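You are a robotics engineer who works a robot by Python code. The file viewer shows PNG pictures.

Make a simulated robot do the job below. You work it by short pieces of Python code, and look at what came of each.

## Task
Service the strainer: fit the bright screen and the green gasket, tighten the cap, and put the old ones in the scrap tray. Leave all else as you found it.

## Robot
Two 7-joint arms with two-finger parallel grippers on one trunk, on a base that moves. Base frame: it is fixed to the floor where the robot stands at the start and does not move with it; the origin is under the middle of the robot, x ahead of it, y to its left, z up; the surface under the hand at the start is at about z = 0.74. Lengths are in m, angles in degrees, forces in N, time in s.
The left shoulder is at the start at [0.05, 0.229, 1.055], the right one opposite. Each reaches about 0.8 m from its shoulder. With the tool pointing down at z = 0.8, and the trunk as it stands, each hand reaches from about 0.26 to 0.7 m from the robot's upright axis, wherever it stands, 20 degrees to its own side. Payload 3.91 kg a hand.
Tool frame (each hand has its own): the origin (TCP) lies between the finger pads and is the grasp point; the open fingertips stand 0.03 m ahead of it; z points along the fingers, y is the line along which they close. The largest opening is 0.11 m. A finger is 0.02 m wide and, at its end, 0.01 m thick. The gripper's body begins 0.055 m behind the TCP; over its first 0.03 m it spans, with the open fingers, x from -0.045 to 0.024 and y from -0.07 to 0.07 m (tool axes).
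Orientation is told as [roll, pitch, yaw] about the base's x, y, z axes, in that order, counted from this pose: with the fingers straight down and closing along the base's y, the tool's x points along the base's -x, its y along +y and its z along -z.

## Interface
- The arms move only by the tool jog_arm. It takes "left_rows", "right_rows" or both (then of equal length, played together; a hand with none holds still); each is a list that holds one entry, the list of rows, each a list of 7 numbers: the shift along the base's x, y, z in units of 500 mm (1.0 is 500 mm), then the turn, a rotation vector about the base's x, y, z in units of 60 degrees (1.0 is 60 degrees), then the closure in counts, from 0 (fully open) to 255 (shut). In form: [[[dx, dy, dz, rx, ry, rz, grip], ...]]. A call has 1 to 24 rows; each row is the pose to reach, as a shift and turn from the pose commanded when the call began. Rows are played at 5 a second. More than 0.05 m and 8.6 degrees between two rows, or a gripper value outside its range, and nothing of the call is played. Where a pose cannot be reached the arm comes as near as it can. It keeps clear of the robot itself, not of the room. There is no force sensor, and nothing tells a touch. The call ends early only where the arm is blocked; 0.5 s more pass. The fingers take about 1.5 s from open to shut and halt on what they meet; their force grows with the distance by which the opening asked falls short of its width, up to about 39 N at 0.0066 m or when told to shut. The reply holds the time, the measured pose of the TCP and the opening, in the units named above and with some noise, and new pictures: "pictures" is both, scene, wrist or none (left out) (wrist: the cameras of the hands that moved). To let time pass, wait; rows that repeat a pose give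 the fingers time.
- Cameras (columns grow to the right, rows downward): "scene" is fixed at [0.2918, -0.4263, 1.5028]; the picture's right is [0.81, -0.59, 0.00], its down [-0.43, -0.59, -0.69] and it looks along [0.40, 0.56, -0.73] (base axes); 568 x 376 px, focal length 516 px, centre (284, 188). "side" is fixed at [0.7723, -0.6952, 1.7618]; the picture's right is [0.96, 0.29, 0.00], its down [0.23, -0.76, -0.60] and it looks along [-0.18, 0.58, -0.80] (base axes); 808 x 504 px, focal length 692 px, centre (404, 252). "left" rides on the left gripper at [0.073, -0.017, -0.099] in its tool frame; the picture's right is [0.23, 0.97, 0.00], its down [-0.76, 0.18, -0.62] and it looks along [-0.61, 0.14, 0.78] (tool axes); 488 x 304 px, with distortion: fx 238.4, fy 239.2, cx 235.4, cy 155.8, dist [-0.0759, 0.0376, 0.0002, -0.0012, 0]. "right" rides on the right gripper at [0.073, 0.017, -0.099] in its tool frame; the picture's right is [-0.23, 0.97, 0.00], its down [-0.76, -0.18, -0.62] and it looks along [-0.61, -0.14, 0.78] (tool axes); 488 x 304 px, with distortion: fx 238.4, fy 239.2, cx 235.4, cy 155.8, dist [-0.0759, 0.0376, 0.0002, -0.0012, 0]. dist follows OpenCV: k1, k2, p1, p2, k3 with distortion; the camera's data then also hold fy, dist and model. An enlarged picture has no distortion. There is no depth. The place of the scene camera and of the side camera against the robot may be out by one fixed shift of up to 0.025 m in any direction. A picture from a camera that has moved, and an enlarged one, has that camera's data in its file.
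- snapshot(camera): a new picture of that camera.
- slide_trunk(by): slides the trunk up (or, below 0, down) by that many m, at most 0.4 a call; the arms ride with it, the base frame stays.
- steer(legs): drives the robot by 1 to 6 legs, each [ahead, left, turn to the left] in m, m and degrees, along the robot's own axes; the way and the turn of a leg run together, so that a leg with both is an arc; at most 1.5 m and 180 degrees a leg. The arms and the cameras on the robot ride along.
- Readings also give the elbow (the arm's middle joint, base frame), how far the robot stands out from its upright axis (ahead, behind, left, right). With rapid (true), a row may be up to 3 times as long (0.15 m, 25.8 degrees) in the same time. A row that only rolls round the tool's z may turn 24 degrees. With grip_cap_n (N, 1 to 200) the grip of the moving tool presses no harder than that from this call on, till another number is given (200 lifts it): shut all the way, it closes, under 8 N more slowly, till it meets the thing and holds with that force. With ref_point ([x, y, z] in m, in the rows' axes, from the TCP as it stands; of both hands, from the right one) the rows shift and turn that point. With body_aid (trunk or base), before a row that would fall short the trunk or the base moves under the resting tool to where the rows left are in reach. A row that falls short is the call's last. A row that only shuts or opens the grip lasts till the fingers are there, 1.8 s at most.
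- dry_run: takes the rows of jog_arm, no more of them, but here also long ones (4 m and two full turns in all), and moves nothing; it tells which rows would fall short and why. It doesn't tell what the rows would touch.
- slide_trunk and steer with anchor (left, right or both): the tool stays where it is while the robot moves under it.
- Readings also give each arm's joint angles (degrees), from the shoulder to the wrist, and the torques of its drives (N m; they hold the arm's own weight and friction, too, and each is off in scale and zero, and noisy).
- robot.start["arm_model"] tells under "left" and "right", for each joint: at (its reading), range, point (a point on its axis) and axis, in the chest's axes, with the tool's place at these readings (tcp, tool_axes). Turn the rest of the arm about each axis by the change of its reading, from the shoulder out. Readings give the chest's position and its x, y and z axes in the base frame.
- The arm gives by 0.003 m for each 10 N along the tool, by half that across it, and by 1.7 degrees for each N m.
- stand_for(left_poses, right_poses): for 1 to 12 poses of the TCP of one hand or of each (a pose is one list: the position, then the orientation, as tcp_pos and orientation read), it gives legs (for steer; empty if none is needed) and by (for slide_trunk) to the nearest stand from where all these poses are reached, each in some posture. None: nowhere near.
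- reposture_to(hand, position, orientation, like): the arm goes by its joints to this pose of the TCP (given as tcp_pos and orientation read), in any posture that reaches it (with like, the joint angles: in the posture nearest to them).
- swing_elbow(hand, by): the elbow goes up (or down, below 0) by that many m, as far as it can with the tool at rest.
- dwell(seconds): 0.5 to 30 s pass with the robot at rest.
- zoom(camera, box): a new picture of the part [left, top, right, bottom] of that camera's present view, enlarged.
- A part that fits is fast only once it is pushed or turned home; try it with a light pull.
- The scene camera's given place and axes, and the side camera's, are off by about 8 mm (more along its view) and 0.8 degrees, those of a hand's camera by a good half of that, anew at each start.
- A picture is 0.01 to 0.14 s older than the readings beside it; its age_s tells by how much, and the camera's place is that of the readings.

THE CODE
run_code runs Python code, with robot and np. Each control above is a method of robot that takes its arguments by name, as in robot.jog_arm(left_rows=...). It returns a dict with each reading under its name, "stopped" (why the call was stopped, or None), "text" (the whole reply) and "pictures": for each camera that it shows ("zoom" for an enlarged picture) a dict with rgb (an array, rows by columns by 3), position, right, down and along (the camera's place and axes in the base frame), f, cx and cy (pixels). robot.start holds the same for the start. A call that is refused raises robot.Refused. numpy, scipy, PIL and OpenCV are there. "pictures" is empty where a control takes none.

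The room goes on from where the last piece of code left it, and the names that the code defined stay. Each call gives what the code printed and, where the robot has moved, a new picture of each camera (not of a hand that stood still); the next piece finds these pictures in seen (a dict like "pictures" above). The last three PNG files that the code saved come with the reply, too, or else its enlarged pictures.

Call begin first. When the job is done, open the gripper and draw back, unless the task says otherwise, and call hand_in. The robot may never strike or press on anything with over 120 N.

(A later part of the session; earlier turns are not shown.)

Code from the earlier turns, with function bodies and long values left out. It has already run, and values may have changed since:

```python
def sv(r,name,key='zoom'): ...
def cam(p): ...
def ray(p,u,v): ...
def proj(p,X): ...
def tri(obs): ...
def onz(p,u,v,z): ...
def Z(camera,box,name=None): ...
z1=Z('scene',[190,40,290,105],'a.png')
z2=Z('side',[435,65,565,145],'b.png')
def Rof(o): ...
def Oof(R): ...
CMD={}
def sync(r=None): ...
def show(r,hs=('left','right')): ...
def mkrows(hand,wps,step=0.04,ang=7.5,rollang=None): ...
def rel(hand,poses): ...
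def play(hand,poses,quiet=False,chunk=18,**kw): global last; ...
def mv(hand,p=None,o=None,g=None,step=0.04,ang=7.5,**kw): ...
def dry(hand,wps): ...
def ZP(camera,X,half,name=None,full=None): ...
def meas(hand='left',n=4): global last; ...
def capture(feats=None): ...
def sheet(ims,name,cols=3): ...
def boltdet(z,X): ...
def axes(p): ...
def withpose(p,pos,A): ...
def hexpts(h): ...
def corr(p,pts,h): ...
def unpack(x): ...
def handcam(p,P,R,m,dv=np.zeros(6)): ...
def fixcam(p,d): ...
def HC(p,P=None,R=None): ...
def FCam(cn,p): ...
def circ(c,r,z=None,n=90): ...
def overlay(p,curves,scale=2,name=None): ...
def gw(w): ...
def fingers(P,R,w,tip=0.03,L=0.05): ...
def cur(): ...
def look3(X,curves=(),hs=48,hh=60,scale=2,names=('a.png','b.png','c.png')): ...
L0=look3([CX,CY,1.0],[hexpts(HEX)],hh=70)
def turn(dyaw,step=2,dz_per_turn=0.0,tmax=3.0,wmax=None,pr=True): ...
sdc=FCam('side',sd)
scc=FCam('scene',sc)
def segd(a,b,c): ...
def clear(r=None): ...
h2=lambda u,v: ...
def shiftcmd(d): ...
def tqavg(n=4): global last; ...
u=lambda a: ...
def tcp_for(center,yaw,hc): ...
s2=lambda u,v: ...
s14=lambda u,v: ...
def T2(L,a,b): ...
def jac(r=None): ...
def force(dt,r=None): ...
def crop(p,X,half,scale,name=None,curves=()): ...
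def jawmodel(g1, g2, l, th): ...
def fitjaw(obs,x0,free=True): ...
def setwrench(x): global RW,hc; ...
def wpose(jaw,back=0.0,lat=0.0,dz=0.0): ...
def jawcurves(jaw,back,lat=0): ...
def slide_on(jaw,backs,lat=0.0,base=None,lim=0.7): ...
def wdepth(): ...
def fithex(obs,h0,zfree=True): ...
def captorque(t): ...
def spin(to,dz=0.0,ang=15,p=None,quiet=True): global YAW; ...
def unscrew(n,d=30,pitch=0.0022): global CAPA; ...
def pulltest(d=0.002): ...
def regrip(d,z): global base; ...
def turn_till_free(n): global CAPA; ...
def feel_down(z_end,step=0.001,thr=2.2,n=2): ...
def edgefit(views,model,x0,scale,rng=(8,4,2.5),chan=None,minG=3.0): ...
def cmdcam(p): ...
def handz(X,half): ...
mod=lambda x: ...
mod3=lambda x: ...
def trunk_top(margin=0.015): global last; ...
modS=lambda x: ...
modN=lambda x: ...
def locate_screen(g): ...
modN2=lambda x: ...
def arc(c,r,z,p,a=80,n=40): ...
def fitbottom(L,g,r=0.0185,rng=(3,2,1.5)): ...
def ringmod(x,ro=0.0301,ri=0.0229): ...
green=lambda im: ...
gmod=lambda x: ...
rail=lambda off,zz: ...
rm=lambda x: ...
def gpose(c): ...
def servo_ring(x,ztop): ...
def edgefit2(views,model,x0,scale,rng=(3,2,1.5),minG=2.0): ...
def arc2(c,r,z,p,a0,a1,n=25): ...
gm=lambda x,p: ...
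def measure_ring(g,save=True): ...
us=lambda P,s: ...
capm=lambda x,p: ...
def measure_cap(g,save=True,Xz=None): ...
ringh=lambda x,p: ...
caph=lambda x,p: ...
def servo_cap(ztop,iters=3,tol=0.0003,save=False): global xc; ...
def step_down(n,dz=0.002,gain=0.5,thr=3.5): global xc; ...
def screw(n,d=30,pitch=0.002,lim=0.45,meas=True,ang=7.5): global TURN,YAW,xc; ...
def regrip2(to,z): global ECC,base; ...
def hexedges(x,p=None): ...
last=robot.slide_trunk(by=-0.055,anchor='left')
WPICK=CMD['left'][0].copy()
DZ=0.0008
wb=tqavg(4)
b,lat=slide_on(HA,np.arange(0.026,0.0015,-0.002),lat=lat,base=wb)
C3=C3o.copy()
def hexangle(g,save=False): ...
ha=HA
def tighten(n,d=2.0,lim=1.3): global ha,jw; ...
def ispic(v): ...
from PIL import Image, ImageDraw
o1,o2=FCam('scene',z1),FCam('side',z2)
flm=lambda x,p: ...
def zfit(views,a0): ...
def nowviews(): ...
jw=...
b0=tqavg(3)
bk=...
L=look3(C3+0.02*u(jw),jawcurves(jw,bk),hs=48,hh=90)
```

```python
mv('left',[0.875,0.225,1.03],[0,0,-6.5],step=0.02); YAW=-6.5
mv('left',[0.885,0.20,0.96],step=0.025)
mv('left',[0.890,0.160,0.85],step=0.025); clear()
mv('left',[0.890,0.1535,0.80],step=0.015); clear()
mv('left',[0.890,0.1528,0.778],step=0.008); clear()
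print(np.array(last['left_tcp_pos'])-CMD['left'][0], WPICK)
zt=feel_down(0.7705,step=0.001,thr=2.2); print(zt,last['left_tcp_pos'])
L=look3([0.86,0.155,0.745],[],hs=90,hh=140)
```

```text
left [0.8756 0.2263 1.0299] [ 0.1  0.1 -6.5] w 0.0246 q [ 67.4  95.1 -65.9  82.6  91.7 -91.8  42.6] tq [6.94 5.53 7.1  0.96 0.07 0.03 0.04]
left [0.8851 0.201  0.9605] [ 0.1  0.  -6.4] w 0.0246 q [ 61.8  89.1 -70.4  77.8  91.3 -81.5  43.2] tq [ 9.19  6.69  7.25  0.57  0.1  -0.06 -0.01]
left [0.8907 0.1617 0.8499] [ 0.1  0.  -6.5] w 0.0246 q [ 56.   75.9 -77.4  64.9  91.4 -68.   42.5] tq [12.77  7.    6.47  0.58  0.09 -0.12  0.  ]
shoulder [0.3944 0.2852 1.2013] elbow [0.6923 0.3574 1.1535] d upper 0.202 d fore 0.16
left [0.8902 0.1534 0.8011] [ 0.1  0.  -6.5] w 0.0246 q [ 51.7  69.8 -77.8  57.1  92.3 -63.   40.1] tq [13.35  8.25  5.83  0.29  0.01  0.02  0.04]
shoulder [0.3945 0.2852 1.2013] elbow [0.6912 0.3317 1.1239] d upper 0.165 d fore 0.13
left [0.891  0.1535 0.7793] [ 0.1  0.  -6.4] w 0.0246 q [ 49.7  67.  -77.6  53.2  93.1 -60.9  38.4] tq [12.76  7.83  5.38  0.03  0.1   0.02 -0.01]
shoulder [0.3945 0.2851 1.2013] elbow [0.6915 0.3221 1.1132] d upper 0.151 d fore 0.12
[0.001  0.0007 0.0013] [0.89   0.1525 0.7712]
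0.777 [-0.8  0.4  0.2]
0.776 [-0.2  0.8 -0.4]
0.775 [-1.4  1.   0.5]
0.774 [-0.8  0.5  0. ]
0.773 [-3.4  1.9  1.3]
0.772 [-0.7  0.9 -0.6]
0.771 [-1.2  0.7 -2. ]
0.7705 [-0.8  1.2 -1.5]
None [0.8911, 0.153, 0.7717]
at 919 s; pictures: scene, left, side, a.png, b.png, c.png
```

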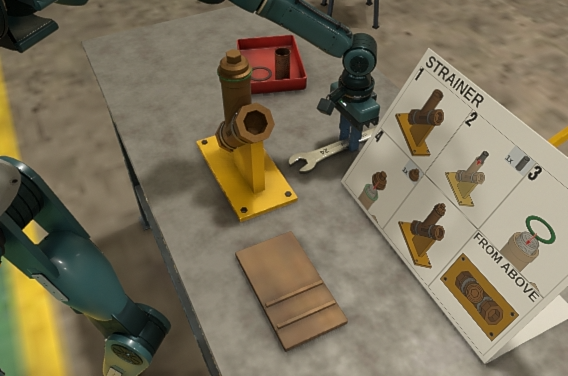

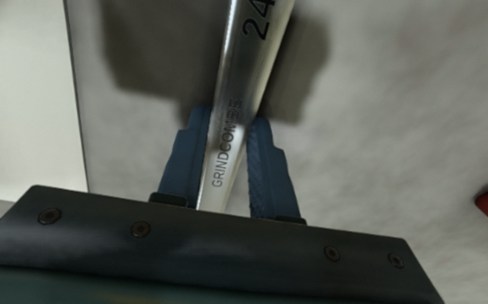

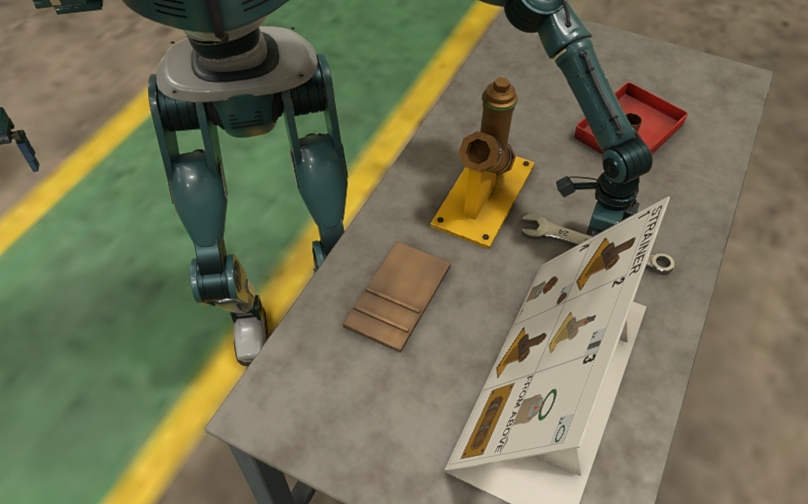

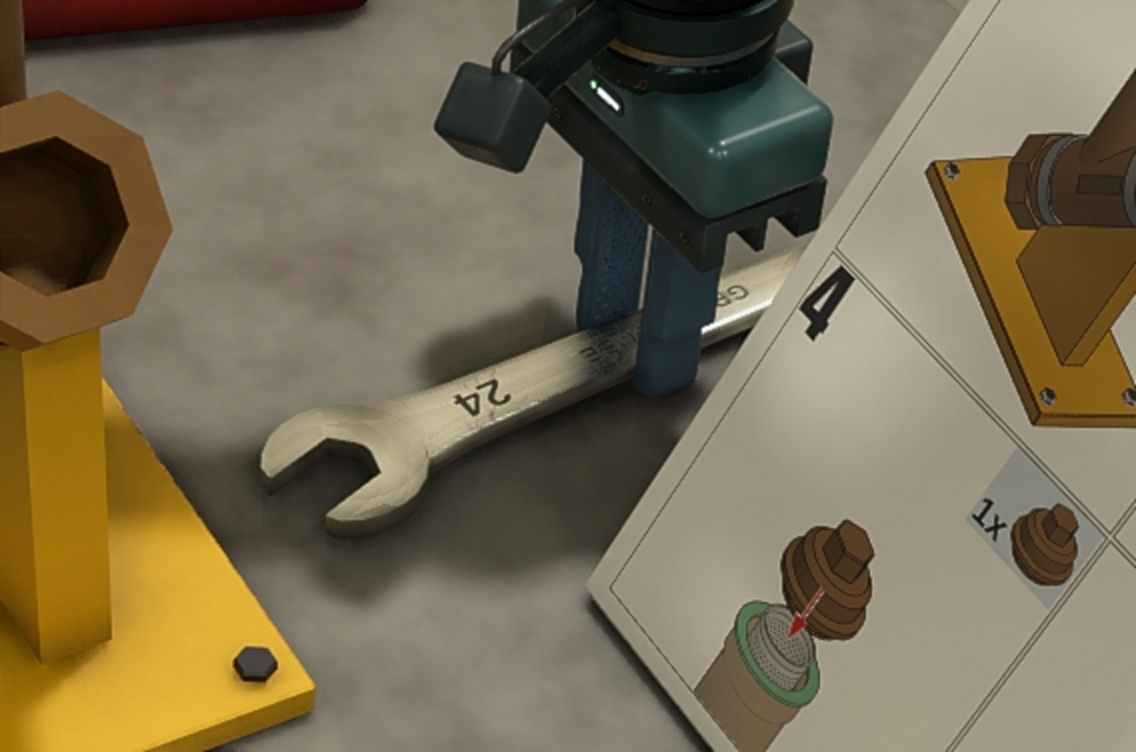

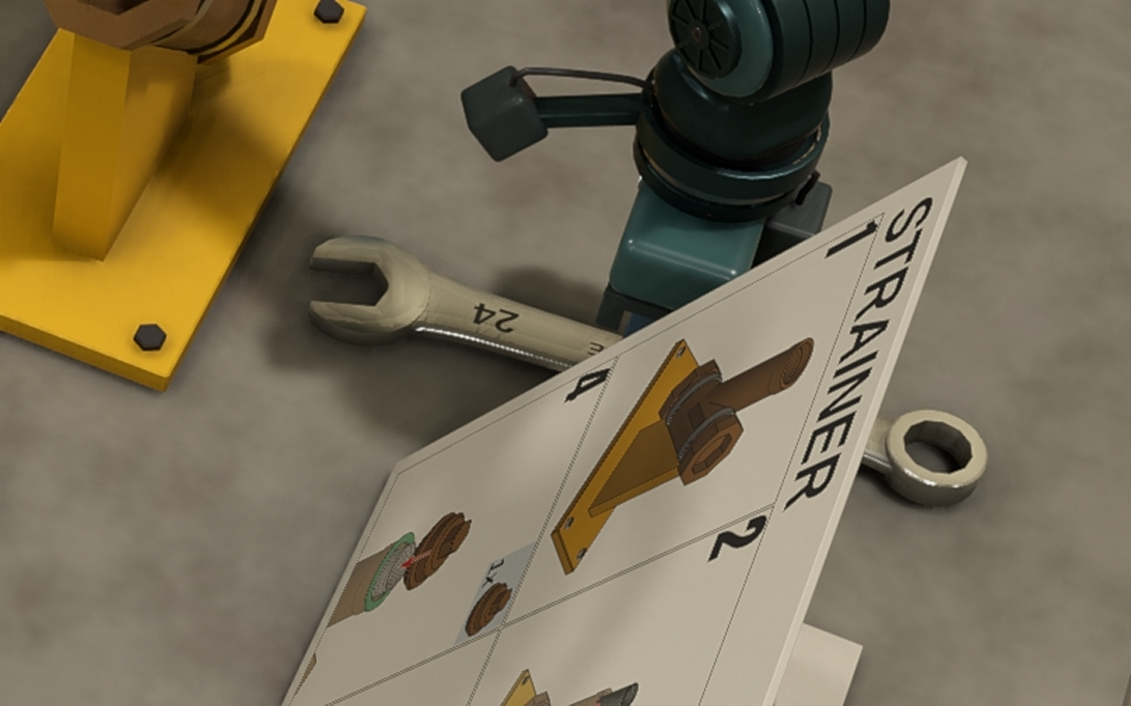

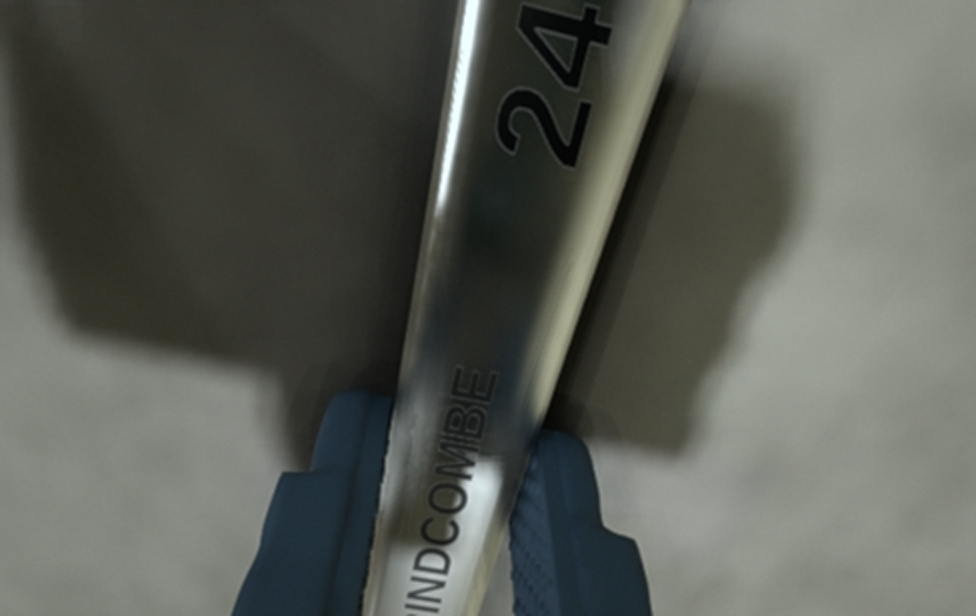

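```python
mv('left',[0.890,0.1528,0.7700],quiet=True)
mv('left',g=gw(0.032),quiet=True)
mv('left',g=gw(0.045))
mv('left',[0.890,0.154,0.80],step=0.01,quiet=True)
mv('left',[0.890,0.160,0.85],step=0.02,quiet=True)
mv('left',[0.885,0.20,0.96],step=0.03,quiet=True)
mv('left',[0.86,0.26,1.08],step=0.03); clear()
mv('left',g=0)
```

```text
left [0.8898 0.153  0.7706] [ 0.   0.2 -6.4] w 0.0446 q [ 48.9  65.7 -77.4  51.2  93.6 -60.4  37.3] tq [11.86  7.69  4.82  0.05  0.    0.01  0.03]
left [0.86   0.2628 1.0815] [ 0.   0.1 -6.5] w 0.0446 q [ 69.4 101.5 -60.7  86.4  93.5 -99.3  40.9] tq [ 3.58  4.23  6.77 -0.51  0.06 -0.11 -0.01]
shoulder [0.3935 0.2843 1.1959] elbow [0.6436 0.4702 1.222 ] d upper 0.297 d fore 0.297
left [0.8599 0.2629 1.0816] [ 0.   0.1 -6.5] w 0.11 q [ 69.4 101.4 -60.7  86.4  93.5 -99.4  40.9] tq [ 4.68  4.53  6.23  0.22  0.07 -0.07  0.  ]
at 927 s; pictures: scene, left, side
```

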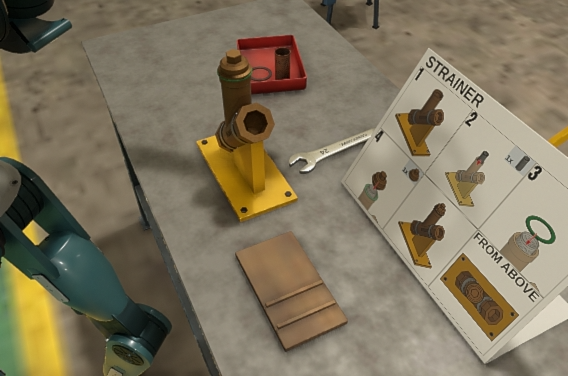

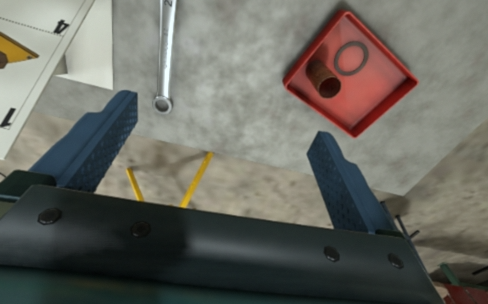

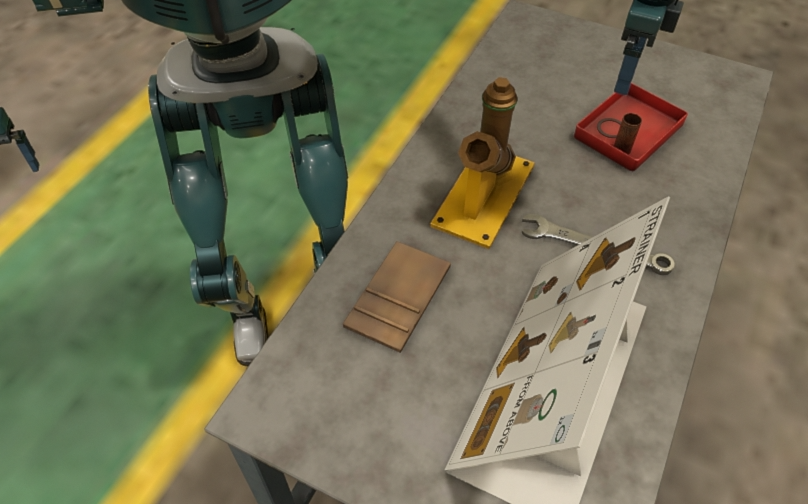

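```python
mv('left',[0.76,0.36,1.13],step=0.03,quiet=True)
spin(-100,ang=15)
mv('left',[0.69,0.34,1.12],step=0.03); clear()
robot.dwell(seconds=3)
sn=robot.snapshot(camera='side')['pictures']['side']; sc_=robot.snapshot(camera='scene')['pictures']['scene']
s0=robot.start['pictures']
S=Image.new('RGB',(1616,504+376))
S.paste(Image.fromarray(s0['side']['rgb'].astype(np.uint8)),(0,0)); S.paste(Image.fromarray(sn['rgb'].astype(np.uint8)),(808,0))
S.paste(Image.fromarray(s0['scene']['rgb'].astype(np.uint8)),(0,504)); S.paste(Image.fromarray(sc_['rgb'].astype(np.uint8)),(808,504)); S.save('a.png')
hfull=HC(robot.snapshot(camera='left')['pictures']['left'])
hz=ZP('left',[0.666,0.2248,0.985],60,full=hfull)
if hz is not None: Image.fromarray(hz['rgb'].astype(np.uint8)).resize((976,616),Image.LANCZOS).save('b.png')
tz=Z('side',[560,70,710,180]); Image.fromarray(tz['rgb'].astype(np.uint8)).save('c.png')
print(hexangle(7.5), zfit(nowviews(),7.5))
```

```text
left [0.6895 0.3411 1.1193] [  0.1   0.1 -99.8] w 0.11 q [ 74.8 135.2 -62.3 124.4 108.4 -97.5 -45.7] tq [-3.54  2.64  5.67 -1.88  0.02  0.12 -0.04]
shoulder [0.3938 0.2847 1.2006] elbow [0.502  0.5714 1.2645] d upper 0.343 d fore 0.331
(7.3, 0.6, 134) [(np.float64(1010.38), np.float64(7.3), 0.18, np.float64(1010.2), 0.2, 95), (np.float64(1010.4), np.float64(7.4), 0.22, np.float64(1010.21), 0.21, 98)]
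at 934 s; pictures: scene, left, side, a.png, b.png, c.png
```

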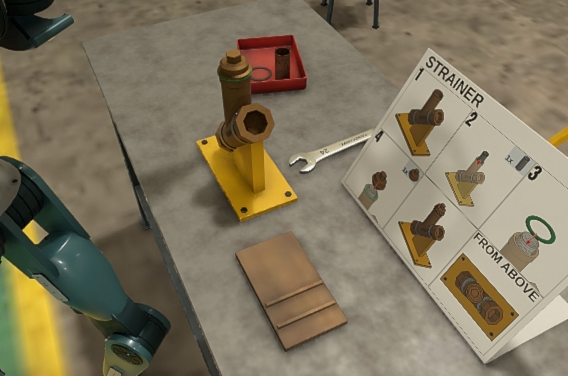

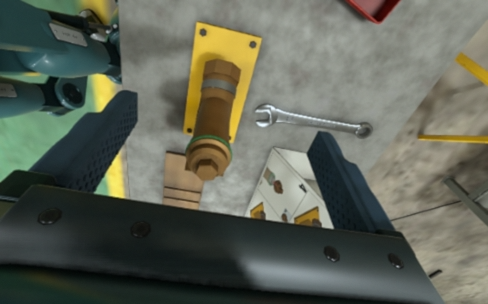

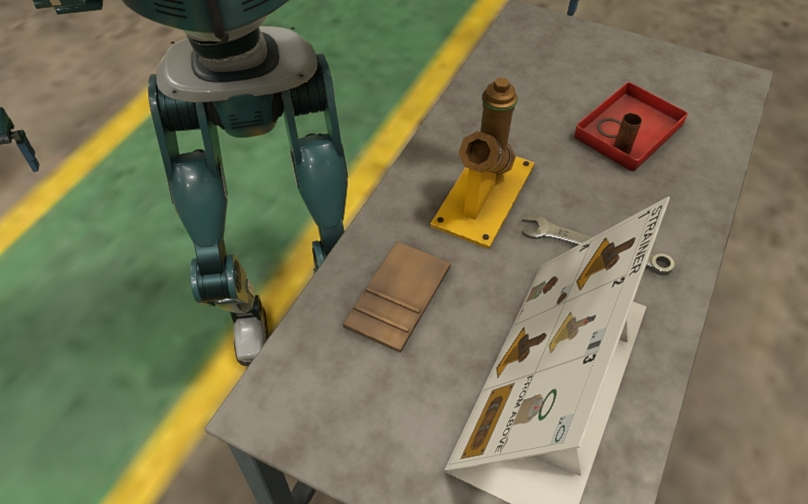

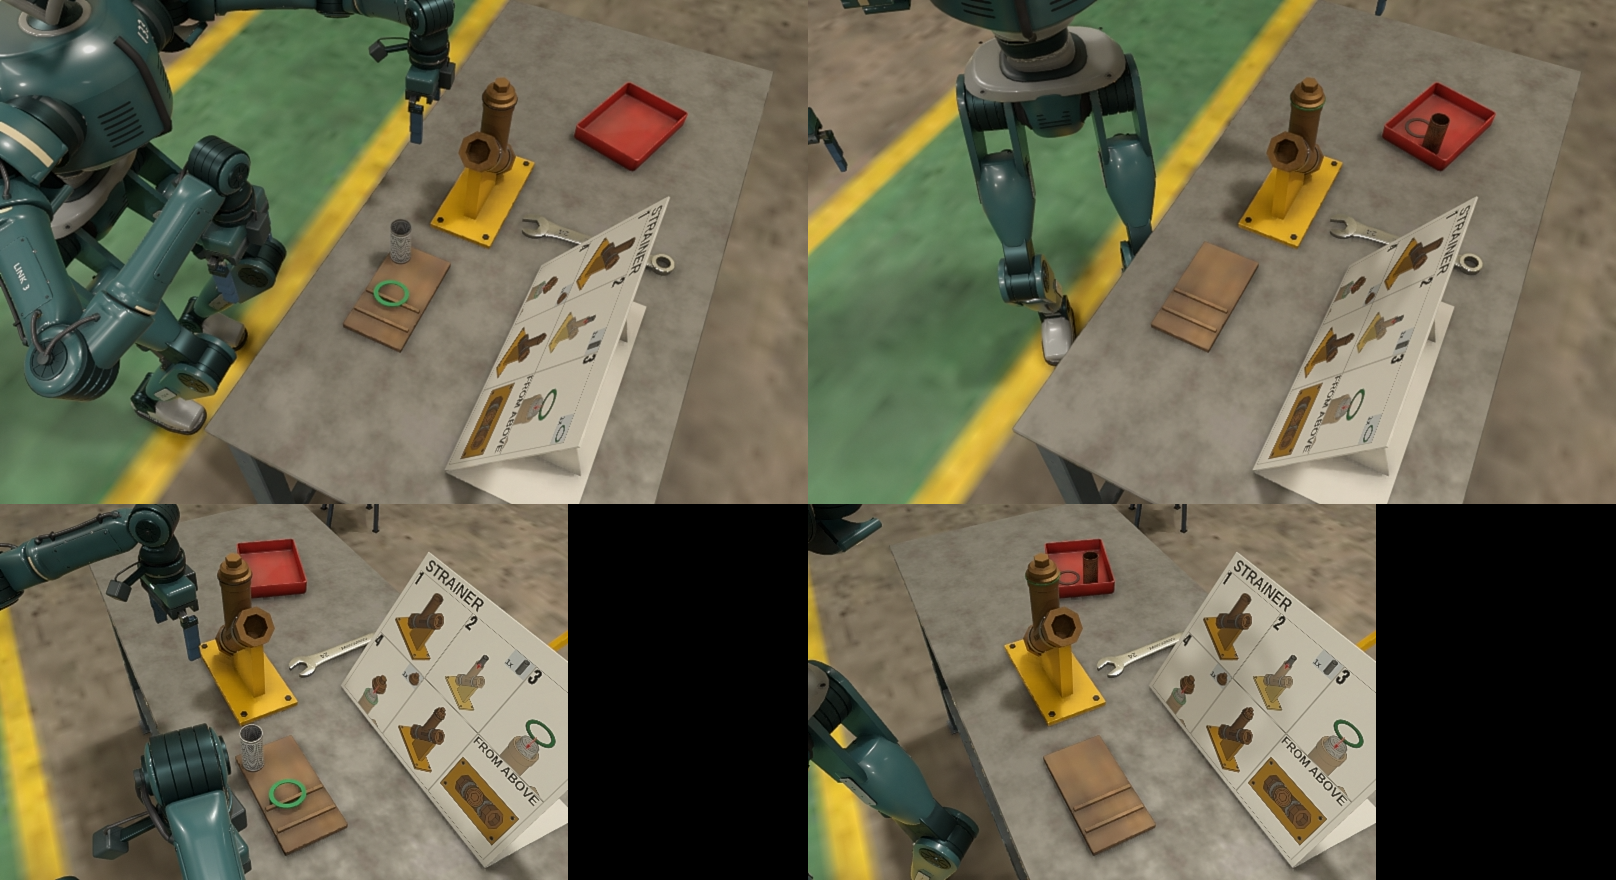

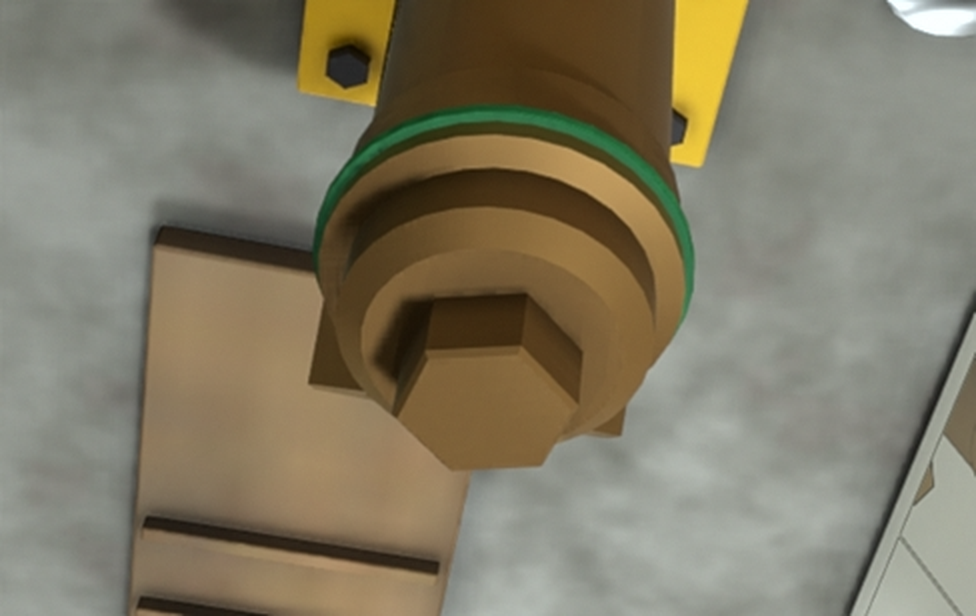

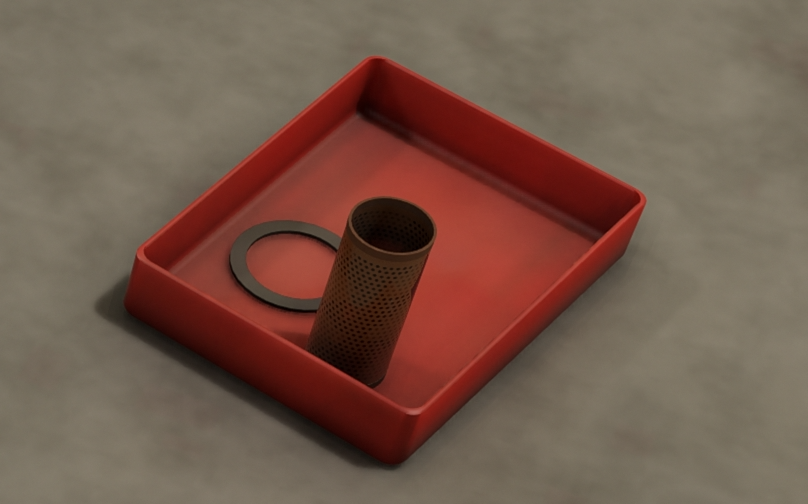

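Request:
hand_in()

```text
Handed in.
```

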